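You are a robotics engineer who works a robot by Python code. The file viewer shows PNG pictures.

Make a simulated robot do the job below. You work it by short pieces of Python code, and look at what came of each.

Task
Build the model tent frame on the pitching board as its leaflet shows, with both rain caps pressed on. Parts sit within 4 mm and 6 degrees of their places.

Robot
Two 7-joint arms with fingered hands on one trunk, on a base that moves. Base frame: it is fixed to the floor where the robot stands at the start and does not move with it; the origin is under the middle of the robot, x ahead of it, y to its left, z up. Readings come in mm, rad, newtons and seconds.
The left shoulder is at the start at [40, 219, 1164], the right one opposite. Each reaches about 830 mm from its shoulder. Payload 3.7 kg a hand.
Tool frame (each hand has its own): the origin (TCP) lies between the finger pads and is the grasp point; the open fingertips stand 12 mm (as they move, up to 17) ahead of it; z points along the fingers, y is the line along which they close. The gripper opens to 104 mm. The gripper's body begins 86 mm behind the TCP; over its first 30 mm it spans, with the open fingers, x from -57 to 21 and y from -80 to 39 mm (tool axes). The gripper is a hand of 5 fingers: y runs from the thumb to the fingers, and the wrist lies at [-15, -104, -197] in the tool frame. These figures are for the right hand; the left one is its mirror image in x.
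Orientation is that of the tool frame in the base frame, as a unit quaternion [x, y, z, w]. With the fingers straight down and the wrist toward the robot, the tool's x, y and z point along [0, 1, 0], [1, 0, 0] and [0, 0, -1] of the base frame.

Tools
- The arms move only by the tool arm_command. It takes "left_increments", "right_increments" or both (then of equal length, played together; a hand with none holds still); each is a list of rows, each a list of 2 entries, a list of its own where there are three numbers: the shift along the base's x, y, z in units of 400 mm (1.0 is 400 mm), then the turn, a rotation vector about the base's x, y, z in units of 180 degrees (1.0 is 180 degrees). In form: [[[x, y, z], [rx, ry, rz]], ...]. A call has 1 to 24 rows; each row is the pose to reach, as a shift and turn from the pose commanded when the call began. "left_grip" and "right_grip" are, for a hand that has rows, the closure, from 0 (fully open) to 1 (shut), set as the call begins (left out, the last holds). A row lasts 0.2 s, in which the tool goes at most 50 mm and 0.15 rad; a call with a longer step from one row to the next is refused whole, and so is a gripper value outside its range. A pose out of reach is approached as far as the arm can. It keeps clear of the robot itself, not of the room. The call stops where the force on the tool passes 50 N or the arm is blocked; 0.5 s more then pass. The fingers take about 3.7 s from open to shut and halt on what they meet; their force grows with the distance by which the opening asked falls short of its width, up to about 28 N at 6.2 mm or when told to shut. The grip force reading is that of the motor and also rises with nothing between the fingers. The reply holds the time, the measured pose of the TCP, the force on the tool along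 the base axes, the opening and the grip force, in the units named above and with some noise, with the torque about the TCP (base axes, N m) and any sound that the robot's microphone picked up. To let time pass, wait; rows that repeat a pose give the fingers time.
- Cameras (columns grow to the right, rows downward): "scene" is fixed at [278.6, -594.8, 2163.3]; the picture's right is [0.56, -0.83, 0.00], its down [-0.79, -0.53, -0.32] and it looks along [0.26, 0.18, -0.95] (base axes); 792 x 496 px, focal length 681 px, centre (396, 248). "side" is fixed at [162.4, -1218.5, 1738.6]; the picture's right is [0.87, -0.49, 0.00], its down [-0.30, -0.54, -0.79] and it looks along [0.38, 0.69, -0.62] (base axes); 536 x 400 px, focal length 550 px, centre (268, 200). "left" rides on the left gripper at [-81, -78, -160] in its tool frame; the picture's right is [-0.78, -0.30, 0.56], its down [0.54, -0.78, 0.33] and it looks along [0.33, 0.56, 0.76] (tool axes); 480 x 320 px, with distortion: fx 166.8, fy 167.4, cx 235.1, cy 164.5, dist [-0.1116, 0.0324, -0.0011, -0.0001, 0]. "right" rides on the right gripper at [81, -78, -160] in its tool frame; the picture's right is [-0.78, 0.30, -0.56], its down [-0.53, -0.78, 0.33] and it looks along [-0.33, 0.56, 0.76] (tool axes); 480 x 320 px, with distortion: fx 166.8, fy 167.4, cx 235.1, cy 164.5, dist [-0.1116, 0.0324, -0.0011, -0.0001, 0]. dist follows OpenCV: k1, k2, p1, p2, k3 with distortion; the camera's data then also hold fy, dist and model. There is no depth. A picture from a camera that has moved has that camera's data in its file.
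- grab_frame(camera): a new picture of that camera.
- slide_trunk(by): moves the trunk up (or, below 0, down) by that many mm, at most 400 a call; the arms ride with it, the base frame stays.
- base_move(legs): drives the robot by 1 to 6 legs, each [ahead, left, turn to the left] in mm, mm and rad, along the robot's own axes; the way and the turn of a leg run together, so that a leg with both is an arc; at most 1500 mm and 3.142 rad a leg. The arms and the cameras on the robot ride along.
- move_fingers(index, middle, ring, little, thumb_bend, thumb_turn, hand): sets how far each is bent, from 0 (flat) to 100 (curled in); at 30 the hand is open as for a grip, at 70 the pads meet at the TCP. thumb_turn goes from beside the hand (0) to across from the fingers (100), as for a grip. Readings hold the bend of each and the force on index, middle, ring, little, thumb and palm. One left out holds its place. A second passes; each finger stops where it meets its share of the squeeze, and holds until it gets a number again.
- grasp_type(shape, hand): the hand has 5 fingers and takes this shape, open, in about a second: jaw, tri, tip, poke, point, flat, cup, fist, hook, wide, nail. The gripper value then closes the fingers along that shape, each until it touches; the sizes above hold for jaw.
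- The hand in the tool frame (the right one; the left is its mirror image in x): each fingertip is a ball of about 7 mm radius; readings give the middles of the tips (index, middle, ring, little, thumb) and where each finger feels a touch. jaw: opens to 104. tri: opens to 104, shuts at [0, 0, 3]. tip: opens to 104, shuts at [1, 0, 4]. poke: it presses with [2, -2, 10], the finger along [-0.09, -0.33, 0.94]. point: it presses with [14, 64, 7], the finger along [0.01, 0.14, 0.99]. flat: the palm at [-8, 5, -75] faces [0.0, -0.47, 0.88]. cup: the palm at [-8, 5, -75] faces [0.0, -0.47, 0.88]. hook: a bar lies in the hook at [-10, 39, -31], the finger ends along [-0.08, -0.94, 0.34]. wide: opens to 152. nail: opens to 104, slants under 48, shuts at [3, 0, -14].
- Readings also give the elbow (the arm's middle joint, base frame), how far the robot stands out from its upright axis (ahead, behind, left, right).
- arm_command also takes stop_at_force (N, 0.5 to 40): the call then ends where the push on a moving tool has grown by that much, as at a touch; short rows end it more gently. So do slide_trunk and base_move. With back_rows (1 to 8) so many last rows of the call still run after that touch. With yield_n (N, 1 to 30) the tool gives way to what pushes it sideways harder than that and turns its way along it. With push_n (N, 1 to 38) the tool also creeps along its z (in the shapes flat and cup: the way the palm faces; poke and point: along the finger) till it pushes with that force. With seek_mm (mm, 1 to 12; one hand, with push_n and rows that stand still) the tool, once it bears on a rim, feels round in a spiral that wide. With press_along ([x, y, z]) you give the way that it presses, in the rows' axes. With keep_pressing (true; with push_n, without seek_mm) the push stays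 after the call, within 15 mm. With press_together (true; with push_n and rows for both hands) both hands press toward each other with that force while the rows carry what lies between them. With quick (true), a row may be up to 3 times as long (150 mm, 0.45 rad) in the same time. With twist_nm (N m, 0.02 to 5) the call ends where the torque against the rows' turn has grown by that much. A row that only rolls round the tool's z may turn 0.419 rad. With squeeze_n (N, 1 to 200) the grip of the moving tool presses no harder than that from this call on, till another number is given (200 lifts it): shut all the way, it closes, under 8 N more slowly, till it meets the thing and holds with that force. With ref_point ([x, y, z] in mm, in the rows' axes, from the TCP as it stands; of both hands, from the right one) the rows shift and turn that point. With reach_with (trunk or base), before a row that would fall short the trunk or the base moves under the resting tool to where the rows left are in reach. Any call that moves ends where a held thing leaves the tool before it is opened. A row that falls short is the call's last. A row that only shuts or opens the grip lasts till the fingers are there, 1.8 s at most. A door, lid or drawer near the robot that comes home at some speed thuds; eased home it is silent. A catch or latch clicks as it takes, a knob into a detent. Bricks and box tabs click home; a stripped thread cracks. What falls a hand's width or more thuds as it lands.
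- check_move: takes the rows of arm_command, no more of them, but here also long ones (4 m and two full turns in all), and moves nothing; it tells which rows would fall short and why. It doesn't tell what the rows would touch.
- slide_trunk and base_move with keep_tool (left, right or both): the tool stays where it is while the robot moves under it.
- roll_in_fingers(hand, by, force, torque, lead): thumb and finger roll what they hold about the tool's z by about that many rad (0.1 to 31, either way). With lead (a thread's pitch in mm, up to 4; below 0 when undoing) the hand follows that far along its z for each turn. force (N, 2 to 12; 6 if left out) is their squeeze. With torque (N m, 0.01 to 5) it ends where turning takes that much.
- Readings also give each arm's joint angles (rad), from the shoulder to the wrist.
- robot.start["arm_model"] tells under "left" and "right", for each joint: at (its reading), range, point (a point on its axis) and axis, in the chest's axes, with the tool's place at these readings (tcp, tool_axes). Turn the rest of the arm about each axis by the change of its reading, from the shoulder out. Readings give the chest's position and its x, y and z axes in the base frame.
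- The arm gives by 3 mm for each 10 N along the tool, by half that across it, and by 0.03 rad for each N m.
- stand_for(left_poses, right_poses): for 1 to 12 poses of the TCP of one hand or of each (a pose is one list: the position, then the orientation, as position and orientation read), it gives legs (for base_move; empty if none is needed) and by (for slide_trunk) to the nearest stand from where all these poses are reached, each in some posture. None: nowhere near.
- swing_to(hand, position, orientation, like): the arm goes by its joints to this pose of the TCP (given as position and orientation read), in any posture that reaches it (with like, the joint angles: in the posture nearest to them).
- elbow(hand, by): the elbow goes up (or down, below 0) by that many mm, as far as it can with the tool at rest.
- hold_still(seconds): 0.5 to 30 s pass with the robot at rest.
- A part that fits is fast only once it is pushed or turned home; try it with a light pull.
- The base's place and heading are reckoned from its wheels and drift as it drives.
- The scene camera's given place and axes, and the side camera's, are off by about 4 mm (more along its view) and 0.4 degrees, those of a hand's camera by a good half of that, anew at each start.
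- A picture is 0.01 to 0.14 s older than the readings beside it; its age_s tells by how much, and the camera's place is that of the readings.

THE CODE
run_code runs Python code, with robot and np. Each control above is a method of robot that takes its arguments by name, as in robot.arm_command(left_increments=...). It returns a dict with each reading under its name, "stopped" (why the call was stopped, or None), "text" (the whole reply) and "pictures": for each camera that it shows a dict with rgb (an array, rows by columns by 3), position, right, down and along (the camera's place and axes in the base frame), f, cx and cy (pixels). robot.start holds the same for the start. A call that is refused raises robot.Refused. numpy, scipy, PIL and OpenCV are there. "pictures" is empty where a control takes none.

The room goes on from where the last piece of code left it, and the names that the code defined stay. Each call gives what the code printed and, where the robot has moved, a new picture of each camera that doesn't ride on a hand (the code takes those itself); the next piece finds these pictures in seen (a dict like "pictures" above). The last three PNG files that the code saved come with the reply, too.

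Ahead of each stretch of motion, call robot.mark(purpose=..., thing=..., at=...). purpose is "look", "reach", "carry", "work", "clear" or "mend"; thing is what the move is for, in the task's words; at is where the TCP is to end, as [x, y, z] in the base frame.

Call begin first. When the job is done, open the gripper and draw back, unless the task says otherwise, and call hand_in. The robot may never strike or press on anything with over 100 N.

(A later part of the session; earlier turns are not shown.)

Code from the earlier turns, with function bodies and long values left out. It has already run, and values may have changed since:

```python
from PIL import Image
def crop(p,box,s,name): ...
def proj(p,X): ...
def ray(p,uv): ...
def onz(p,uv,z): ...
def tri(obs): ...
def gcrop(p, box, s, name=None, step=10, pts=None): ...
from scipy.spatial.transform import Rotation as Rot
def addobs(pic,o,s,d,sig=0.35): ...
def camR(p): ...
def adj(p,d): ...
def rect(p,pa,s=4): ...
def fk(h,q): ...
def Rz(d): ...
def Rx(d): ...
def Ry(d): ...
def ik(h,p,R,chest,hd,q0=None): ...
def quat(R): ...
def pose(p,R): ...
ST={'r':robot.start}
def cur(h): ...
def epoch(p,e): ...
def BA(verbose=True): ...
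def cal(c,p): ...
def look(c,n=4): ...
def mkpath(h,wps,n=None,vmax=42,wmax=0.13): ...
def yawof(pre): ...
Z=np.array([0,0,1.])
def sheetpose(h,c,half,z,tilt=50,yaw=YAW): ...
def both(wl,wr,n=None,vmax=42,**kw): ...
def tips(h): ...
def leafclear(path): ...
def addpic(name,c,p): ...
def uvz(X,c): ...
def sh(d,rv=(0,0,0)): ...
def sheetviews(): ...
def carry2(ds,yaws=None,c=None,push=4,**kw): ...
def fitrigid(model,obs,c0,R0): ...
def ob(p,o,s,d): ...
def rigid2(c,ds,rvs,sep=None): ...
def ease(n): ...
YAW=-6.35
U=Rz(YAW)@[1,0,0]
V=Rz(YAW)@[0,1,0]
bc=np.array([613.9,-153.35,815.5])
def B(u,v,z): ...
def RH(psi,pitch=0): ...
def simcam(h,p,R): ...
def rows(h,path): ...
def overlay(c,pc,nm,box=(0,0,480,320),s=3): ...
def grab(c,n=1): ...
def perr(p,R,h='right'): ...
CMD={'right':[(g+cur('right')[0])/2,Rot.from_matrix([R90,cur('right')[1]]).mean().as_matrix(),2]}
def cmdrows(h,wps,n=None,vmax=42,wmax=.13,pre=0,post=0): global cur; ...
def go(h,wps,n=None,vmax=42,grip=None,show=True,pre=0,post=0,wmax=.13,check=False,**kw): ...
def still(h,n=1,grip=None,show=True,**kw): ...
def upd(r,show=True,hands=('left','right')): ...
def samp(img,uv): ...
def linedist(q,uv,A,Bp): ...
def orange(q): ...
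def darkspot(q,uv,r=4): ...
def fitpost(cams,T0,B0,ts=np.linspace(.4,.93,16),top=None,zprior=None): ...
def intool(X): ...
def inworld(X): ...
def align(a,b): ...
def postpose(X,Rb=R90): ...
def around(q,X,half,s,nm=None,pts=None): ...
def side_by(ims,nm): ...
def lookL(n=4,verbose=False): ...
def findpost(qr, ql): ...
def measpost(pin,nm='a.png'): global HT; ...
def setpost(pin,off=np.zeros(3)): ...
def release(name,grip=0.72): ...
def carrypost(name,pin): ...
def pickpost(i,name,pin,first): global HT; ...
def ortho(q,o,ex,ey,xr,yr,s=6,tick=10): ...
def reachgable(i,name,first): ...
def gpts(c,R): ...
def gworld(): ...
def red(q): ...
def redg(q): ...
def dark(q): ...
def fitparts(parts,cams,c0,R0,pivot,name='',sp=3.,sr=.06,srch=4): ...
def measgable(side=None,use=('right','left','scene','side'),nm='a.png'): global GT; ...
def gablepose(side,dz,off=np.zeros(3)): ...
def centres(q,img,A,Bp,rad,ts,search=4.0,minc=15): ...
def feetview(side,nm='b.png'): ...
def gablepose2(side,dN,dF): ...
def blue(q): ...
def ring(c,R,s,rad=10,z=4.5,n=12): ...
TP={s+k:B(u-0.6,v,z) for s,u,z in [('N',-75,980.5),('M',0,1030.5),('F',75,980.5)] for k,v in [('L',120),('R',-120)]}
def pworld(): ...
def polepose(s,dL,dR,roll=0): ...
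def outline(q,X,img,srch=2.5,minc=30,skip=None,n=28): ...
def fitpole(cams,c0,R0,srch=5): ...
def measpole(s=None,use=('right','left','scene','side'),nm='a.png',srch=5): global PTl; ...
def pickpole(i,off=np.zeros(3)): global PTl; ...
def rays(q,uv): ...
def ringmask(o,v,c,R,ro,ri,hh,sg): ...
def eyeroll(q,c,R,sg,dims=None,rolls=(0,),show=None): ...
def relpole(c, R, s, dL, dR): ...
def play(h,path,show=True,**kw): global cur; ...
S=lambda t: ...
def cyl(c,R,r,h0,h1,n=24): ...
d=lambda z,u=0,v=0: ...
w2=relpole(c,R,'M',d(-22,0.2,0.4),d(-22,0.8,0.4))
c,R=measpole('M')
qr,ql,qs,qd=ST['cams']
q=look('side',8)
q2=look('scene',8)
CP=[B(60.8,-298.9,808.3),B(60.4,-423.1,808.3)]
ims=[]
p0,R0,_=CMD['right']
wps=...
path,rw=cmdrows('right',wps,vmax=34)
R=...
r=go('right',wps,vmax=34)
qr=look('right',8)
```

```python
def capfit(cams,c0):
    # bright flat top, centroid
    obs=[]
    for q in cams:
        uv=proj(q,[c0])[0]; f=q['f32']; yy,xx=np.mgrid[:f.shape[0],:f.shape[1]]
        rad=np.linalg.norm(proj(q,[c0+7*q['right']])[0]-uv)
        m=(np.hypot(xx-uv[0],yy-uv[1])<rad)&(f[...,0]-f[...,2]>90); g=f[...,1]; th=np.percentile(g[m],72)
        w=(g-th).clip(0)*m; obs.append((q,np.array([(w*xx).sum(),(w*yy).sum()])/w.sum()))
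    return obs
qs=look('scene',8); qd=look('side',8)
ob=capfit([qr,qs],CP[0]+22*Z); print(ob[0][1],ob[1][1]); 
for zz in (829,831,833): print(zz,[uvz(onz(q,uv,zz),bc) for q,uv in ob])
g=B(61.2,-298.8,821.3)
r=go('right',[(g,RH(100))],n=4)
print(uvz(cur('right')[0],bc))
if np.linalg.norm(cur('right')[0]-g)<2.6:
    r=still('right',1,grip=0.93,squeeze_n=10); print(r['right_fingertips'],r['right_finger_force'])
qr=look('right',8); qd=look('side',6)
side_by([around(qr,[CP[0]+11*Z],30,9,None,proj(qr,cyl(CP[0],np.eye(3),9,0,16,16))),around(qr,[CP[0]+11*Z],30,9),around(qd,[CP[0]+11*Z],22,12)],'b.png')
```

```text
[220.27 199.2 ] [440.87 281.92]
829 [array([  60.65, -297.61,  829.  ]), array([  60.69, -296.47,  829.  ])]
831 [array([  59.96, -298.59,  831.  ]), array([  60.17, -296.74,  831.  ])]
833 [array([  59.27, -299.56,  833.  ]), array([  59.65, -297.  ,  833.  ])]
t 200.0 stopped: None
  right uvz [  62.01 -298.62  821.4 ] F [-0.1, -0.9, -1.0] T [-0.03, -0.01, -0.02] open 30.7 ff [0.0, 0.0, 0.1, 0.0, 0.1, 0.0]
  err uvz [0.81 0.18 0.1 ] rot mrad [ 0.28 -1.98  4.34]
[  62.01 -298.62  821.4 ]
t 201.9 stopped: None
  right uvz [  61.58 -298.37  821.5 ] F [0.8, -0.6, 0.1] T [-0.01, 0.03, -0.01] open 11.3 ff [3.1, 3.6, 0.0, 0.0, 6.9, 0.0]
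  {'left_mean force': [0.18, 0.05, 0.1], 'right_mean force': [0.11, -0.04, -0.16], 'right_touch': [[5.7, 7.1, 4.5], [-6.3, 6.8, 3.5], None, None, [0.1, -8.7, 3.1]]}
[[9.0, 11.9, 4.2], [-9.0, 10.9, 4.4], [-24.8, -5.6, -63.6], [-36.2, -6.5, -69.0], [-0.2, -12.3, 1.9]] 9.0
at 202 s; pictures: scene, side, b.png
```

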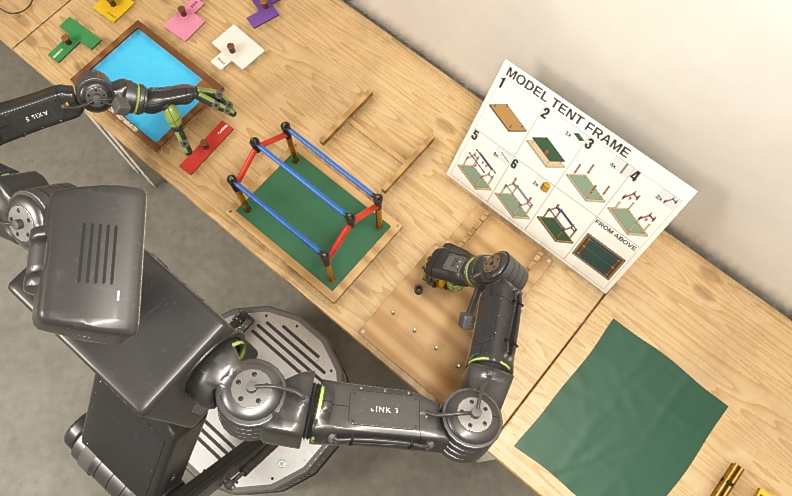

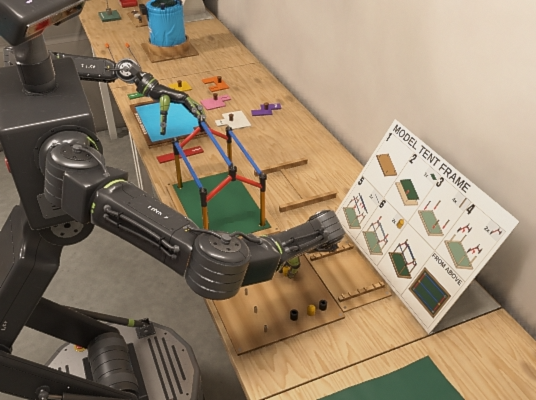

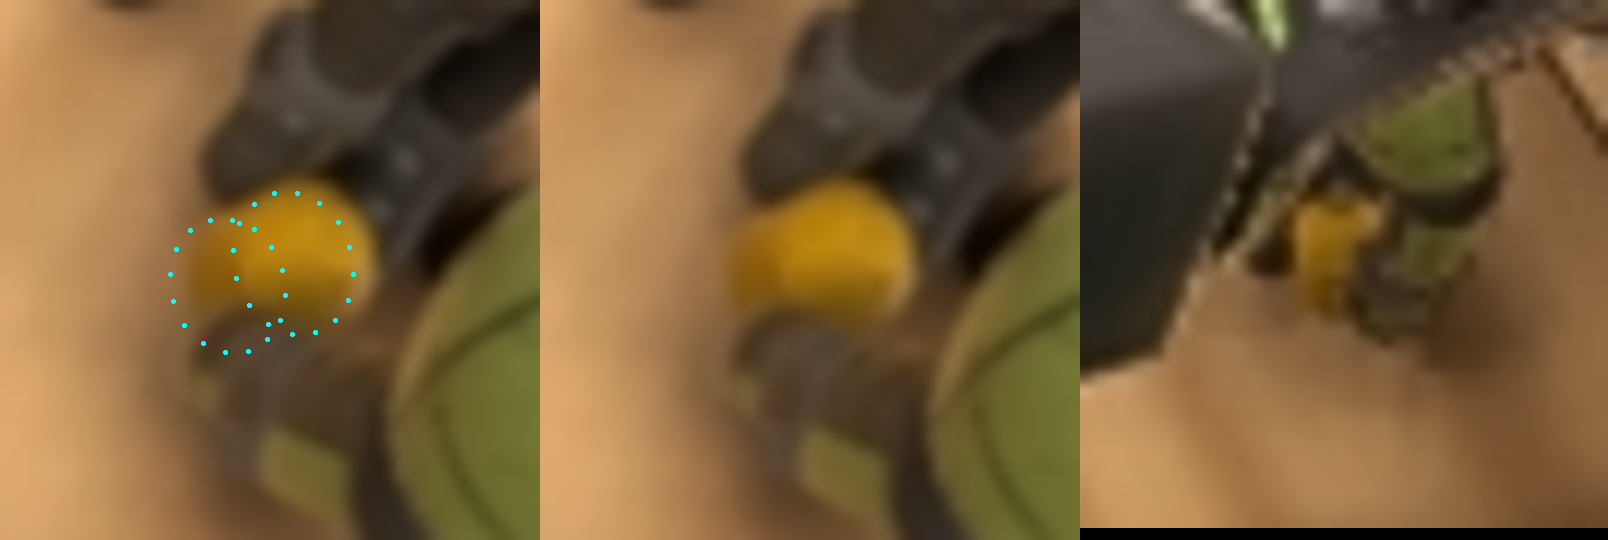

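```python
p,R=cur('right'); KT=(np.array([-0.3,1.0,p[2]-808.3]),R.T@Z)   # cap's bottom centre and axis in the tool
def cappose(X,psi):
    R=RH(psi); a=R@KT[1]; w=np.cross(a,Z); R=Rot.from_rotvec(w).as_matrix()@R
    return X-R@KT[0],R
pg,Rg=cappose(TP['ML']+10*Z,60)
p0,R0,_=CMD['right']
wps=[(p0+45*Z,R0),(B(58,-285,960),RH(98)),(B(45,-210,1060),RH(92)),(B(25,-70,1095),RH(78)),(B(6,80,1090),RH(64)),(pg+18*Z,Rg),(pg,Rg)]
path,rw=cmdrows('right',wps,vmax=36)
print(len(rw)); t=robot.check_move(right_increments=cmdrows('right',wps+[(pg-30*Z,Rg)],vmax=36)[1])['text']; print(t)
for p,R in path: print(uvz(p,bc))
if t.startswith('every'):
    robot.mark(purpose='carry',thing='first rain cap',at=(pg-24*Z).tolist())
    r=go('right',wps,vmax=36); print(r['right_fingertips'])
    def capmodel(c,a,n=16):
        x=np.cross(V,a); x/=np.linalg.norm(x); Rm=np.c_[x,np.cross(a,x),a]; t=np.linspace(0,2*np.pi,n,endpoint=False)
        return np.vstack([c+np.c_[r_*np.cos(t),r_*np.sin(t),np.full(n,h)]@Rm.T for r_,h in CAPS])
    CAPS=[(8,0),(9.7,16),(4,22)]
    def capview(pin,nm='b.png'):
        p,R=cur('right'); c=p+R@KT[0]; X=np.vstack([capmodel(c,R@KT[1]),TP[pin]])
        cams=[look('right',8),lookL(),look('side',6)]; ST['cams']=cams
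        o=Image.new('RGB',(1440,960))
        for i,(q,h) in enumerate(zip(cams,(24,30 if pin=='ML' else 20,16))):
            try:
                o.paste(around(q,[c+3*Z],h,240/h,None,proj(q,X)),(i*480,0)); o.paste(around(q,[c+3*Z],h,240/h),(i*480,480))
            except Exception as e: print(e)
        o.save(nm); print('cap bottom uvz',uvz(c,bc))
    capview('ML')
```

```text
19
every row is in reach
right fingertips at the last pose, as now bent (base frame): [[624.0, -18.0, 1019.0], [638.0, -30.0, 1019.0], [641.0, -53.0, 1087.0], [649.0, -60.0, 1092.0], [617.0, -44.0, 1021.0]]
[  61.47 -298.74  838.85]
[  61.44 -298.62  873.89]
[  60.57 -295.42  908.76]
[  58.95 -289.04  943.17]
[  56.83 -279.33  976.71]
[  53.8  -262.86 1007.43]
[  50.11 -241.44 1034.86]
[  45.78 -214.95 1057.23]
[  40.95 -183.46 1071.74]
[  36.13 -150.53 1082.65]
[  31.35 -116.72 1090.47]
[  26.63  -82.27 1094.65]
[  22.11  -47.53 1094.91]
[  17.82  -12.76 1094.37]
[  13.57   22.01 1093.3 ]
[   9.17   56.73 1091.6 ]
[   4.16   91.19 1088.15]
[  -1.38  119.3  1071.22]
[  -1.38  119.3  1053.7 ]
t 206.8 stopped: None
  right uvz [  -0.13  117.76 1054.1 ] F [-0.2, -0.4, -0.4] T [-0.04, 0.02, -0.01] open 9.9 ff [3.5, 4.4, 0.0, 0.0, 8.4, 0.1]
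  {'right_touch': [[6.6, 6.7, 4.3], [-6.1, 7.8, 2.8], None, None, [-0.5, -7.2, 3.5]]}
  err uvz [ 1.26 -1.54  0.4 ] rot mrad [ 1.06  1.7  -0.22]
[[8.3, 11.0, 3.8], [-9.1, 11.2, 3.7], [-25.0, -4.0, -65.4], [-37.9, -4.9, -70.4], [0.0, -12.7, 2.4]]
cap bottom uvz [   0.63  118.47 1040.9 ]
at 207 s; pictures: scene, side, b.png
```

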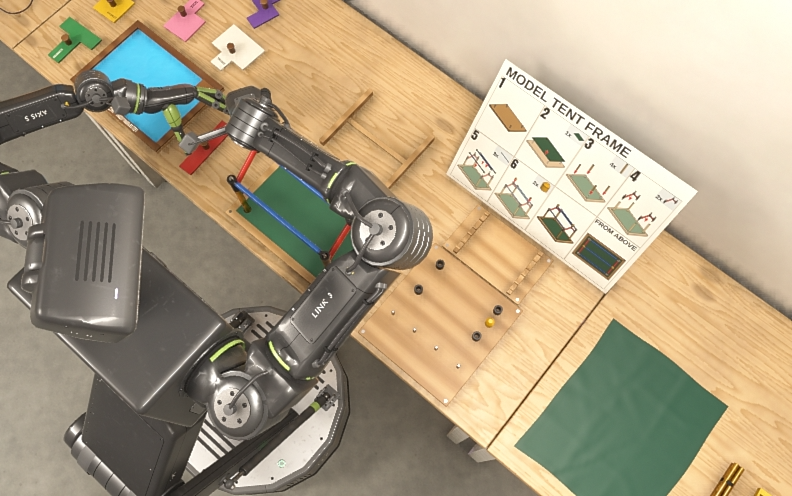

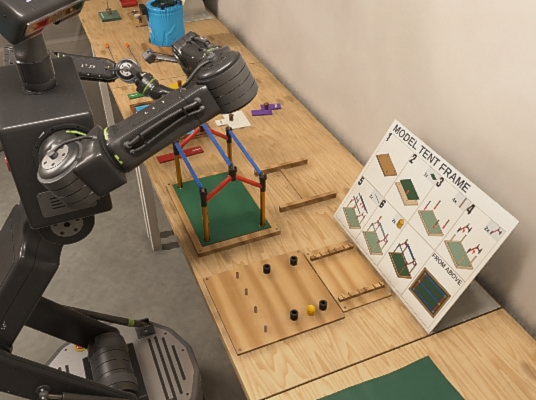

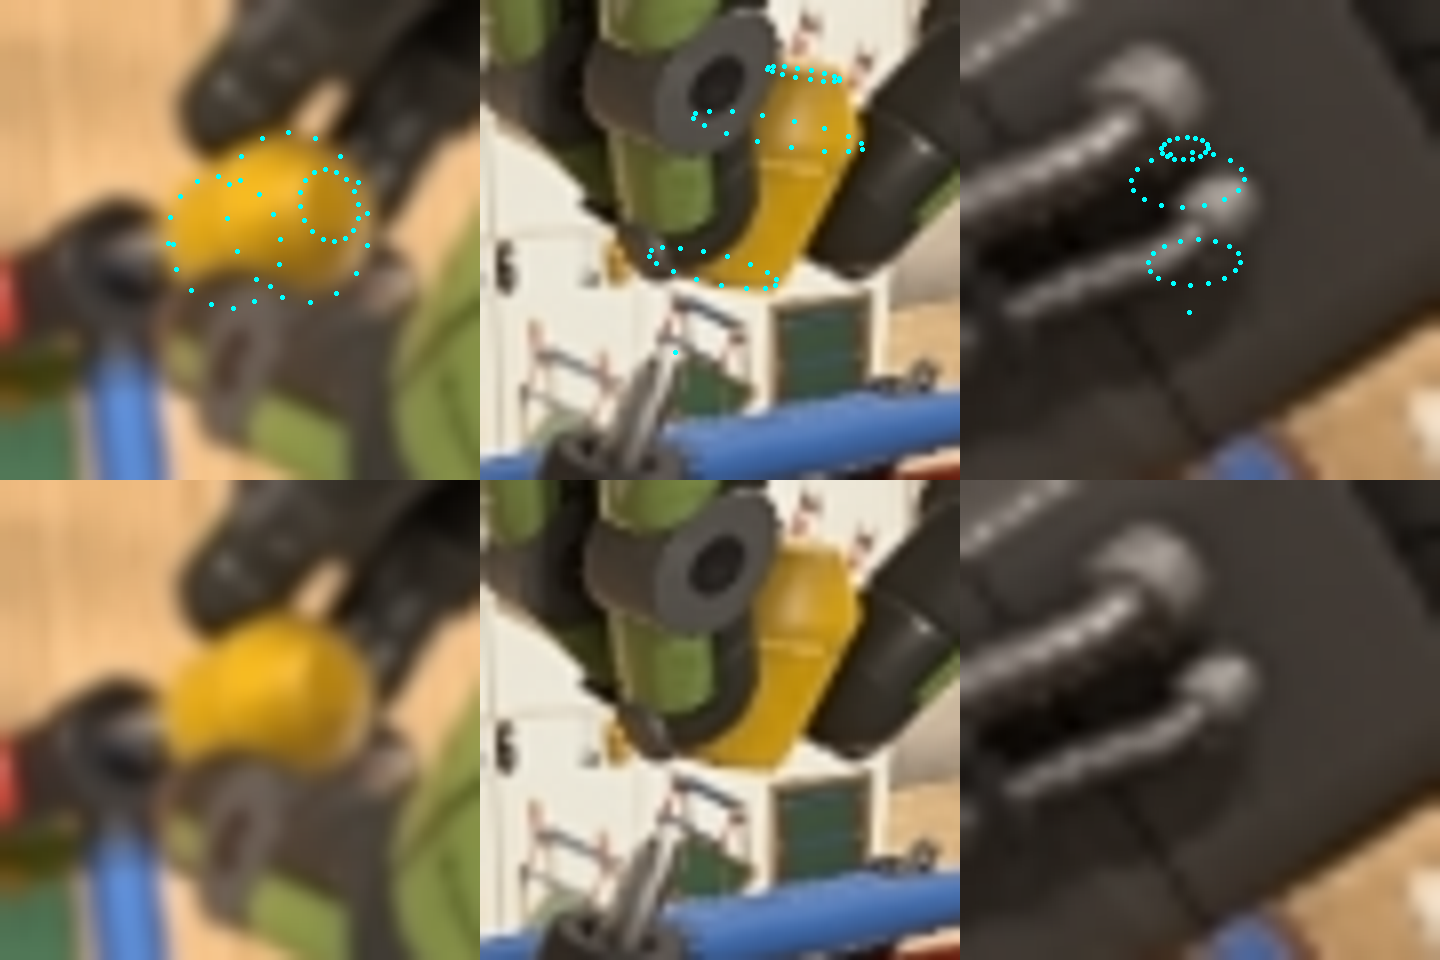

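```python
def pinview(pin,off=np.zeros(3),nm='a.png'):
    T=TP[pin]+Rz(YAW)@off; X=np.vstack([cyl(T,np.eye(3),9.1,-14.2,-24.2,16),cyl(T,np.eye(3),3.5,-14.2,-4,8),T,[T-19.2*Z-np.sign(uvz(T,bc)[1])*V*k for k in (20,30,40)]])
    cams=ST['cams']; o=Image.new('RGB',(1440,960))
    for i,(q,h) in enumerate(zip(cams,(20,24 if pin=='ML' else 20,12))):
        o.paste(around(q,[T-12*Z],h,240/h,None,proj(q,X)),(i*480,0)); 
        im=around(q,[T-12*Z],h,240/h); im=Image.fromarray((255*(np.array(im)/255.)**.6).astype(np.uint8)); o.paste(im,(i*480,480))
    o.save(nm)
pinview('ML')
```

```text
at 207 s; pictures: a.png
```

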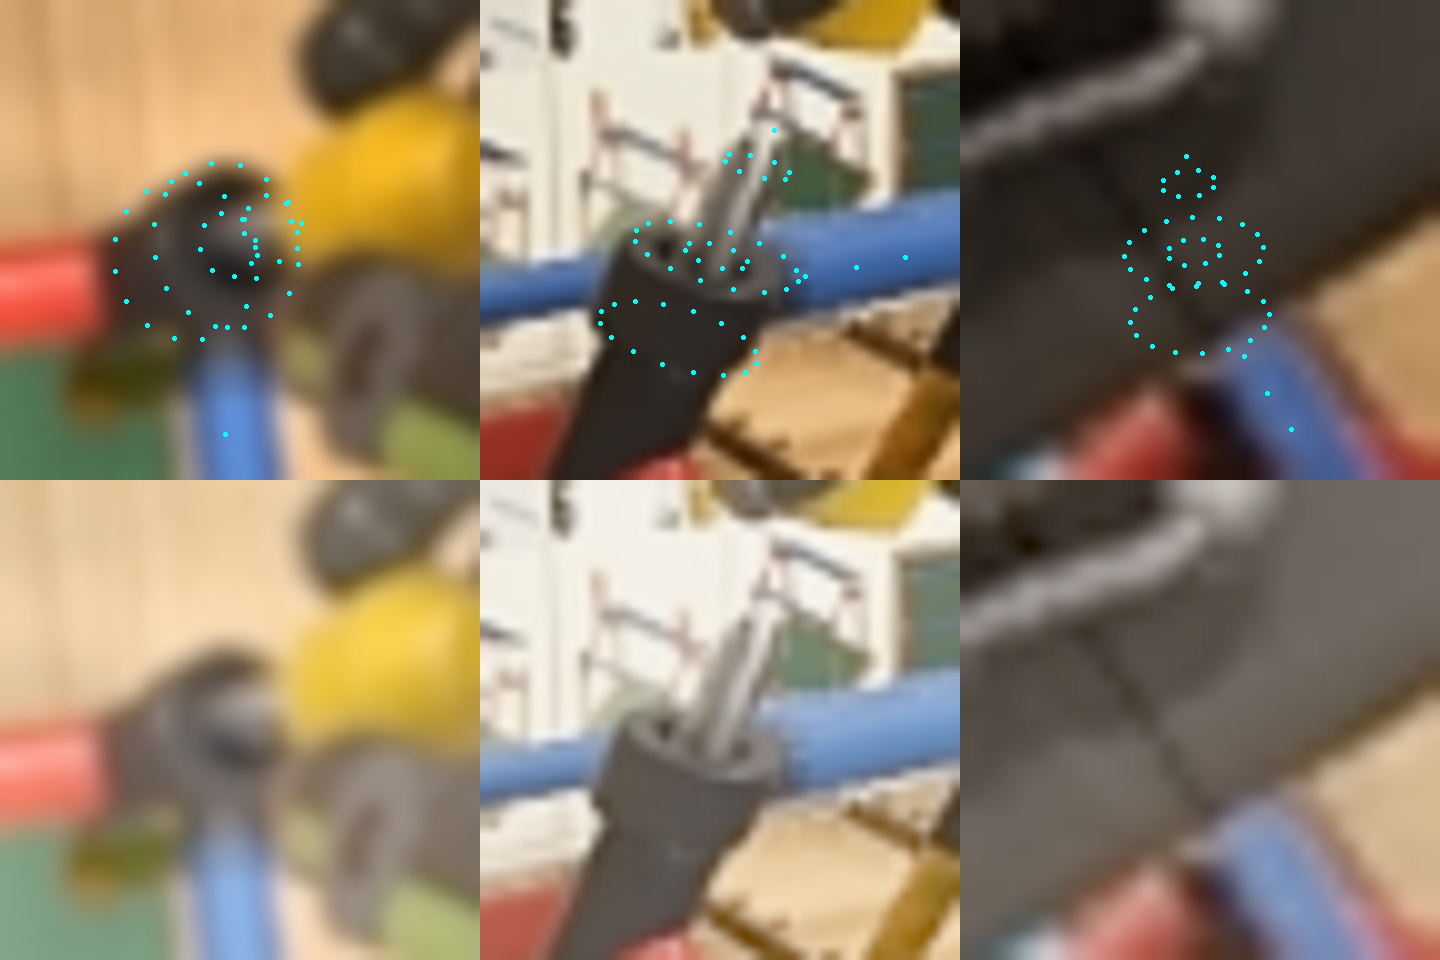

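```python
TML=TP['ML']+0.5*U+0.3*V
bias=0.6*(CMD['right'][0]-cur('right')[0])
w1=cappose(TML+3*Z+bias,60); w2=cappose(TML-16*Z+bias,60)
r=go('right',[w1,w2],n=8,stop_at_force=3); print(r['right_fingertips']); print(r.get('sound'),r.get('heard'))
print(r['text'][:600])
capview('ML')
```

```text
t 209.2 stopped: stopped in row 8 (right hand): the force on the tool changed by as much as was asked; the commanded pose now lies on the row's line, as far along as the tool got
  right uvz [  -3.33  122.13 1028.5 ] F [1.4, -0.4, -0.4] T [0.02, -0.04, 0.01] open 10.0 ff [3.7, 4.7, 0.0, 0.0, 8.6, 0.0]
  {'right_touch': [[6.1, 6.9, 4.0], [-6.8, 6.9, 3.0], None, None, [0.4, -7.4, 2.9]], 'heard': 'snap'}
[[8.3, 11.0, 3.8], [-9.1, 11.2, 3.7], [-25.0, -4.0, -65.4], [-37.9, -4.9, -70.4], [0.0, -12.7, 2.4]]
None snap
time_s: 209.2
left_position: [623.1, 97.7, 925.9]
left_orientation: [0.747, 0.568, -0.227, 0.261]
left_force: [0.7, 0.1, 0.3]
left_ft_torque: [0.01, 0.0, -0.02]
left_opening: 104.2
left_finger_force: 0.0
left_shape: jaw
left_bend: [30.0, 30.0, 30.0, 32.0, 30.0, 97.0]
left_finger forces: [0.0, 0.1, 0.1, 0.1, 0.0, 0.1]
left_fingertips: [[-6.1, 60.4, 2.7], [10.4, 59.8, 3.8], [28.0, 59.9, 1.0], [42.6, 56.3, -17.9], [0.3, -59.6, 1.7]]
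left_joint angles: [2.293, 1.913, -2.562, 2.183, -1.342, 0.557, -3.004]
left_elbow: [270.1, 384.2, 1095.7]
right_position: [624.1, -31.6, 1028.5]
right_orientation: [
cap bottom uvz [  -2.57  122.85 1015.3 ]
at 209 s; pictures: scene, side, b.png
```

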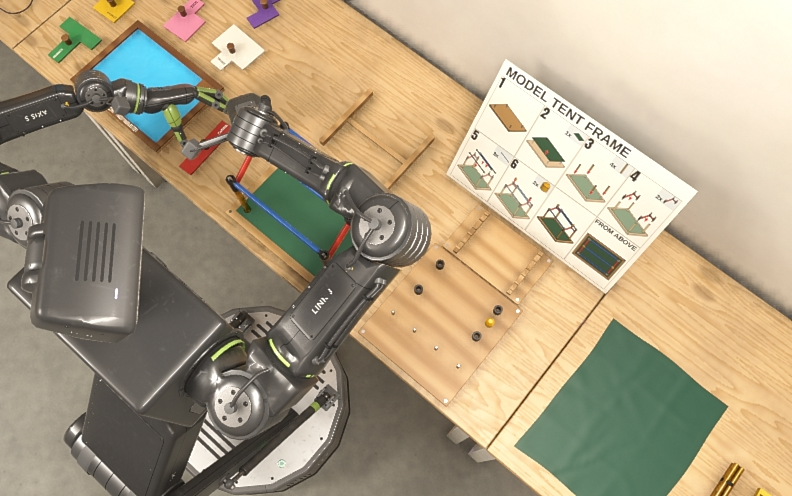

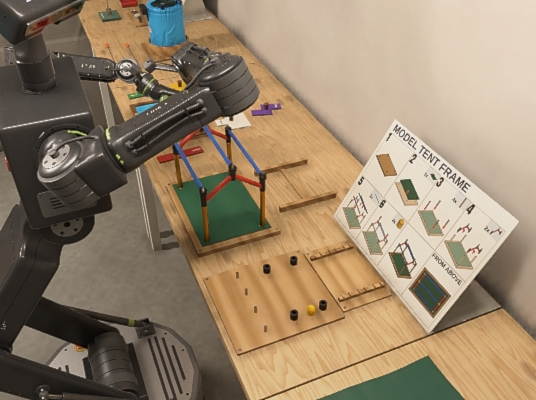

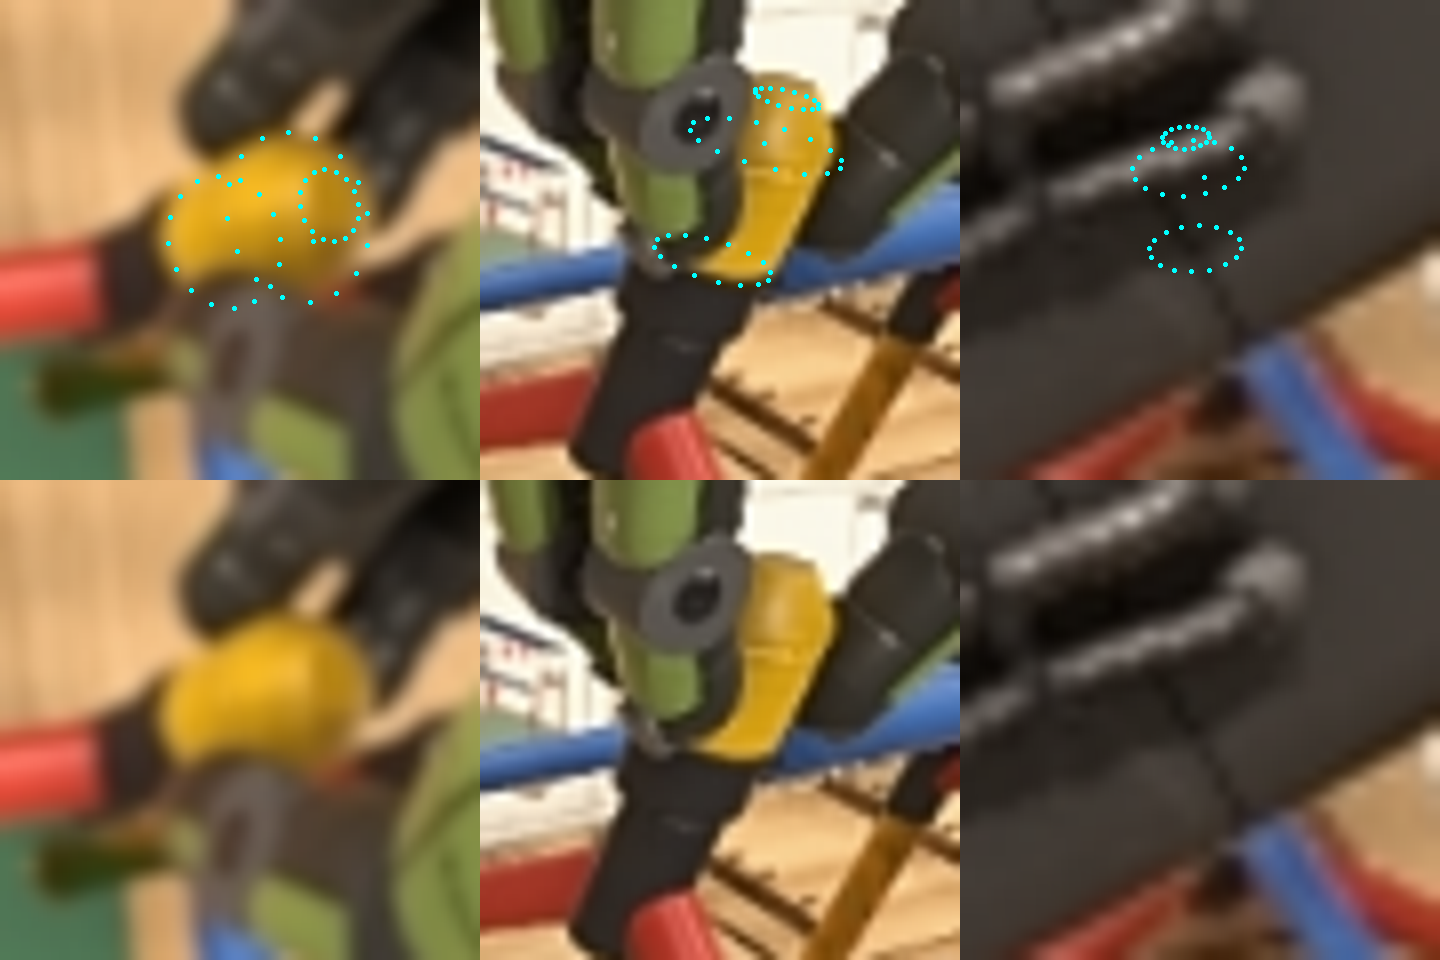

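```python
print([l for l in r['text'].split('\n') if 'heard' in l or 'snap' in l])
p,R,_=CMD['right']
tg=p+1.5*U-1.8*V
robot.mark(purpose='work',thing='first rain cap',at=tg.tolist())
r=go('right',[(tg,R)],n=2,post=1,push_n=8); print(r['right_fingertips'])
print([l for l in r['text'].split('\n') if not l.startswith(('left','right','chest'))])
capview('ML')
```

```text
['heard: snap']
t 210.1 stopped: None
  right uvz [  -0.4   120.24 1027.  ] F [0.5, 0.4, 7.6] T [0.01, -0.01, 0.0] open 10.7 ff [4.3, 6.4, 0.1, 0.0, 9.8, 0.1]
  {'right_touch': [[5.0, 7.1, 4.4], [-5.6, 7.5, 3.9], None, None, [-1.8, -8.4, 3.3]]}
[[8.6, 10.8, 4.3], [-9.1, 11.2, 3.7], [-25.0, -4.0, -65.4], [-37.9, -4.9, -70.4], [-0.9, -13.4, 2.7]]
['time_s: 210.1', 'trunk travel left (down, up): [-407.0, 65.0]', 'robot x, y, heading: [232.2, -136.4, -0.112]', 'stands out: [444.0, 340.0, 596.0, 300.0]']
cap bottom uvz [   0.37  121.04 1013.81]
at 210 s; pictures: scene, side, b.png
```

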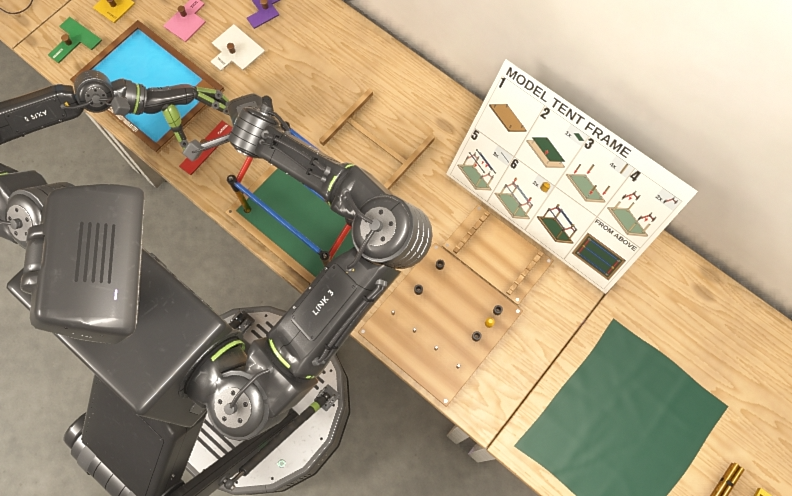

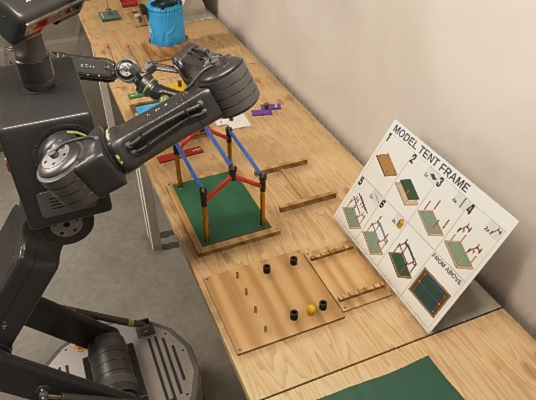

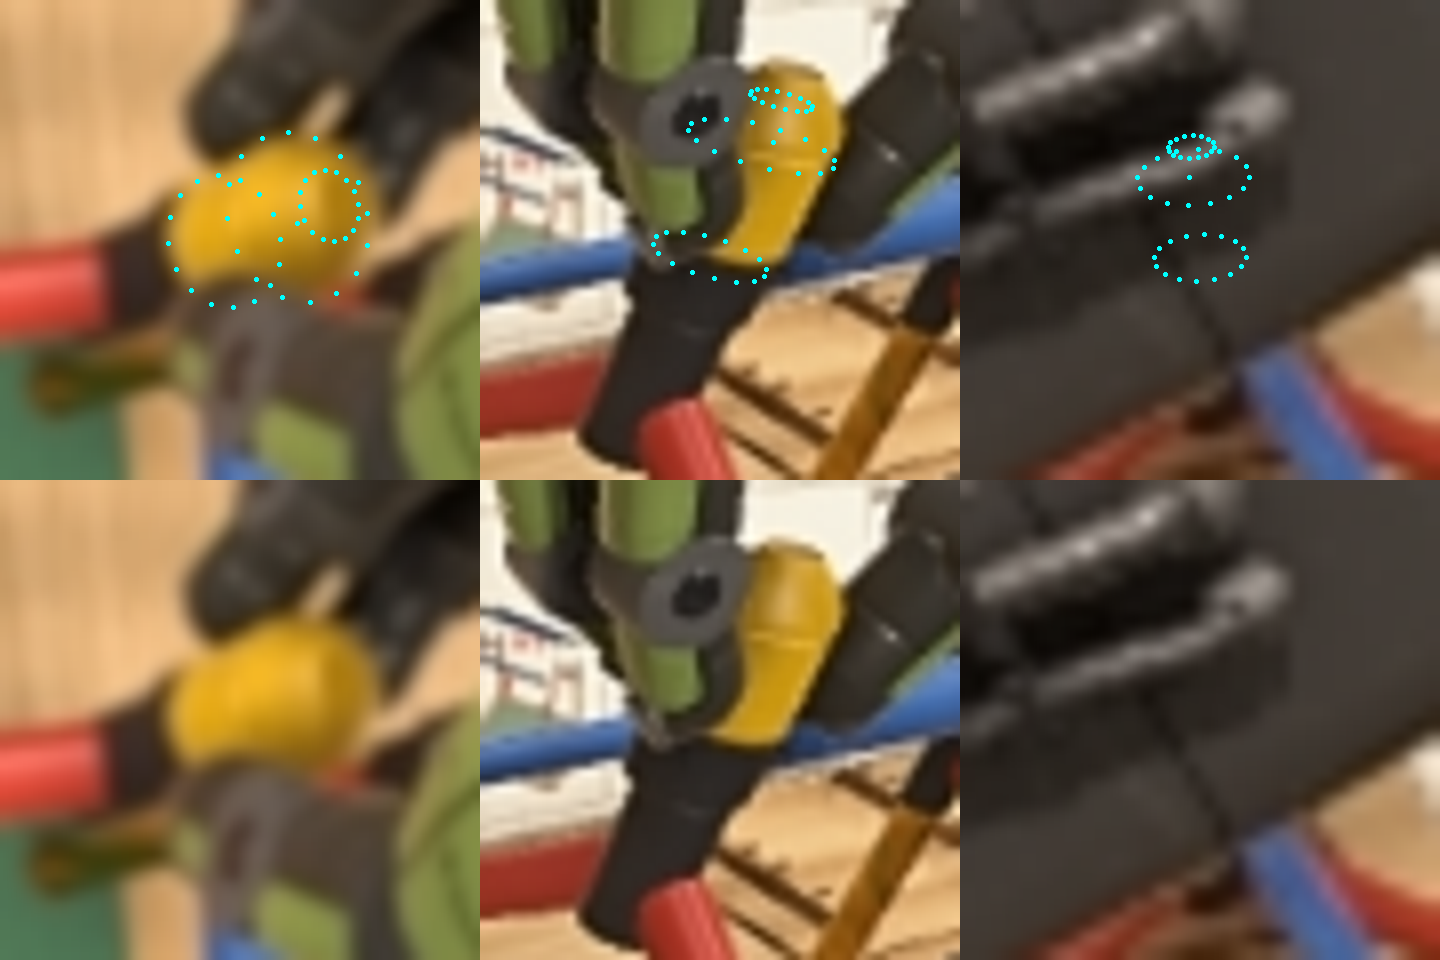

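```python
r=release('first rain cap',0.70)
print(uvz(CMD['right'][0],bc),r['right_mean force'])
CMD['right']=[*cur('right'),1]
p0,R0,_=CMD['right']
wps=[(p0+45*Z,R0),(B(12,60,1095),RH(64)),(B(35,-120,1092),RH(75)),(B(52,-300,1020),RH(86)),(CP[1]+105*Z+12*V,RH(92)),(CP[1]+52*Z,RH(92))]
path,rw=cmdrows('right',wps,vmax=38)
print(len(rw)); t=robot.check_move(right_increments=cmdrows('right',wps+[(CP[1]+12*Z,RH(92))],vmax=38)[1])['text']; print(t)
for p,R in path: print(uvz(p,bc))
if t.startswith('every') and r['right_opening']>26:
    robot.mark(purpose='reach',thing='second rain cap',at=(CP[1]+14*Z).tolist())
    r=go('right',wps,vmax=38)
    qr=look('right',8); ql=lookL(); qd=look('side',6); qs=look('scene',6)
    XL=capmodel(TP['ML']-14.2*Z,Z)
    side_by([around(qr,[CP[1]+11*Z],20,12,None,proj(qr,capmodel(CP[1],Z))),around(ql,[TP['ML']-12*Z],40,6,None,proj(ql,XL)),around(qd,[TP['ML']-12*Z],16,15,None,proj(qd,XL[::2]))],'b.png')
    ob=capfit([qr],CP[1]+22*Z); print([uvz(onz(q,uv,830.5),bc) for q,uv in ob])
```

```text
t 212.4 stopped: None
  right uvz [  -1.62  121.21 1028.8 ] F [0.0, -0.1, 0.2] T [-0.01, 0.01, -0.02] open 32.5 ff [0.0, 0.0, 0.0, 0.0, 0.0, 0.0]
  {'left_mean force': [-0.14, 0.01, 0.24], 'right_mean force': [-0.11, -0.44, 0.67]}
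[  -0.47  120.18 1024.72] [-0.11, -0.44, 0.67]
20
every row is in reach
right fingertips at the last pose, as now bent (base frame): [[621.0, -558.0, 811.0], [638.0, -559.0, 812.0], [651.0, -591.0, 872.0], [663.0, -592.0, 877.0], [625.0, -605.0, 812.0]]
[  -1.62  121.21 1047.31]
[  -0.    114.95 1081.58]
[   8.09   80.81 1092.83]
[  14.22   44.45 1094.97]
[  19.27    7.78 1094.72]
[  24.08  -28.92 1094.23]
[  28.66  -65.65 1093.5 ]
[  33.01 -102.4  1092.55]
[  37.07 -139.1  1090.29]
[  40.72 -174.95 1081.99]
[  44.   -209.43 1068.99]
[  47.   -242.65 1052.94]
[  49.82 -274.89 1034.98]
[  52.57 -306.54 1015.99]
[  55.15 -337.22  995.45]
[  57.44 -366.08  972.4 ]
[  59.31 -391.74  945.84]
[  60.39 -410.74  914.26]
[  60.55 -420.6   878.63]
[  60.4 -423.1  860.3]
t 217.7 stopped: None
  right uvz [  60.69 -421.52  855.8 ] F [0.0, 0.1, 0.3] T [0.0, 0.0, 0.0] open 32.4 ff [0.0, 0.0, 0.0, 0.0, 0.0, 0.0]
  err uvz [ 0.29  1.58 -4.5 ] rot mrad [-1.56 -6.13 -6.11]
[array([  58.25, -423.38,  830.5 ])]
at 218 s; pictures: scene, side, b.png
```

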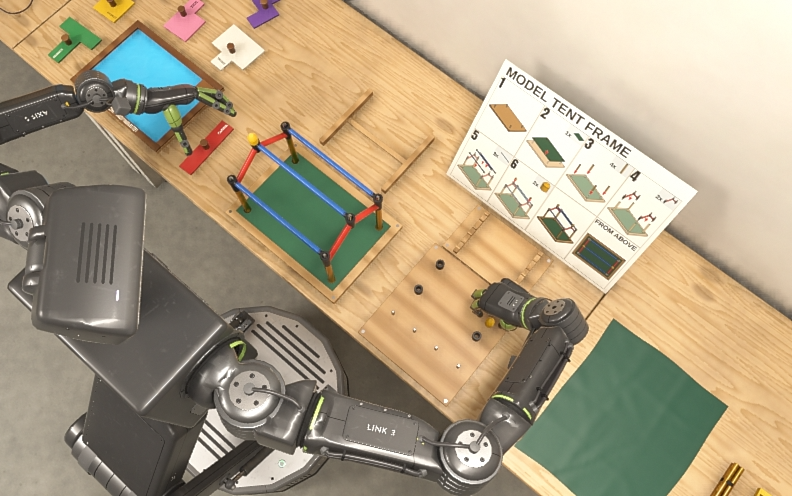

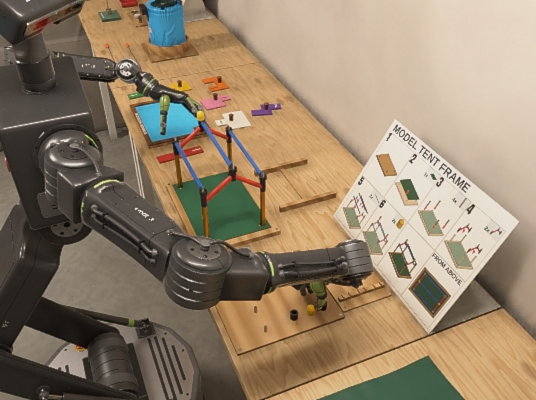

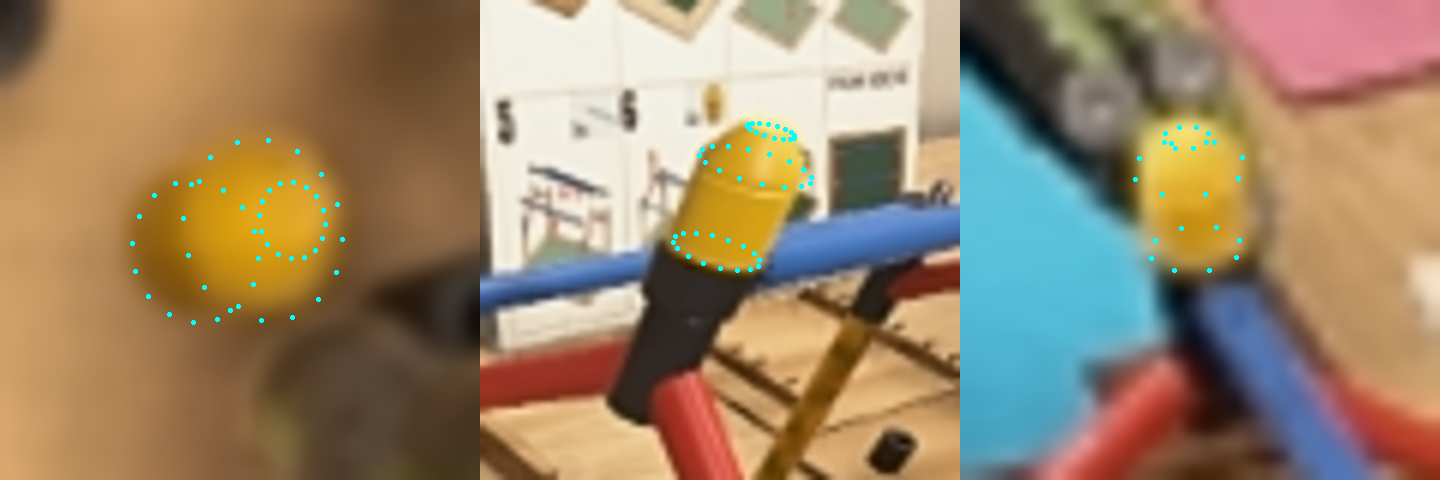

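```python
CMD['right'][0][2]=856.7
g=B(59.7,-423.0,822.0)
r=go('right',[(g,RH(92))],n=4)
if np.linalg.norm(cur('right')[0]-g)<2.8:
    r=still('right',1,grip=0.93,squeeze_n=10); print(r['right_fingertips'],r['right_finger_force'])
p,R=cur('right'); KT=(np.array([-0.2,1.2,p[2]-808.3]),R.T@Z)
qr=look('right',8); qd=look('side',6)
X=capmodel(p+R@KT[0],Z)
side_by([around(qr,[CP[1]+11*Z],30,9,None,proj(qr,X)),around(qr,[CP[1]+11*Z],30,9),around(qd,[CP[1]+11*Z],22,12,None,proj(qd,X[::2]))],'b.png')
ST['cams']=[look('scene',8),lookL(),qd]; pinview('MR')
```

```text
t 218.7 stopped: None
  right uvz [  59.8  -423.43  820.5 ] F [-0.8, 0.3, 0.3] T [0.0, 0.01, 0.01] open 32.4 ff [0.0, 0.0, 0.0, 0.0, 0.5, 0.0]
  {'right_touch': [None, None, None, None, [3.9, -26.5, 12.0]]}
  err uvz [ 0.1  -0.43 -1.5 ] rot mrad [-3.7  -4.28  1.88]
t 219.8 stopped: None
  right uvz [  59.81 -423.53  820.5 ] F [-0.4, 0.8, -0.4] T [0.03, -0.03, 0.01] open 13.6 ff [3.8, 4.2, 0.0, 0.1, 7.6, 0.1]
  {'left_mean force': [-0.05, 0.24, -0.1], 'right_mean force': [0.24, -0.01, 0.59], 'right_touch': [[5.0, 9.1, 3.9], [-6.6, 9.2, 2.9], None, None, [0.8, -6.5, 1.6]]}
[[9.1, 13.0, 4.3], [-8.4, 13.1, 3.3], [-25.6, -6.4, -59.7], [-36.1, -7.4, -65.7], [1.0, -10.9, 1.6]] 10.0
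at 220 s; pictures: scene, side, b.png, a.png
```

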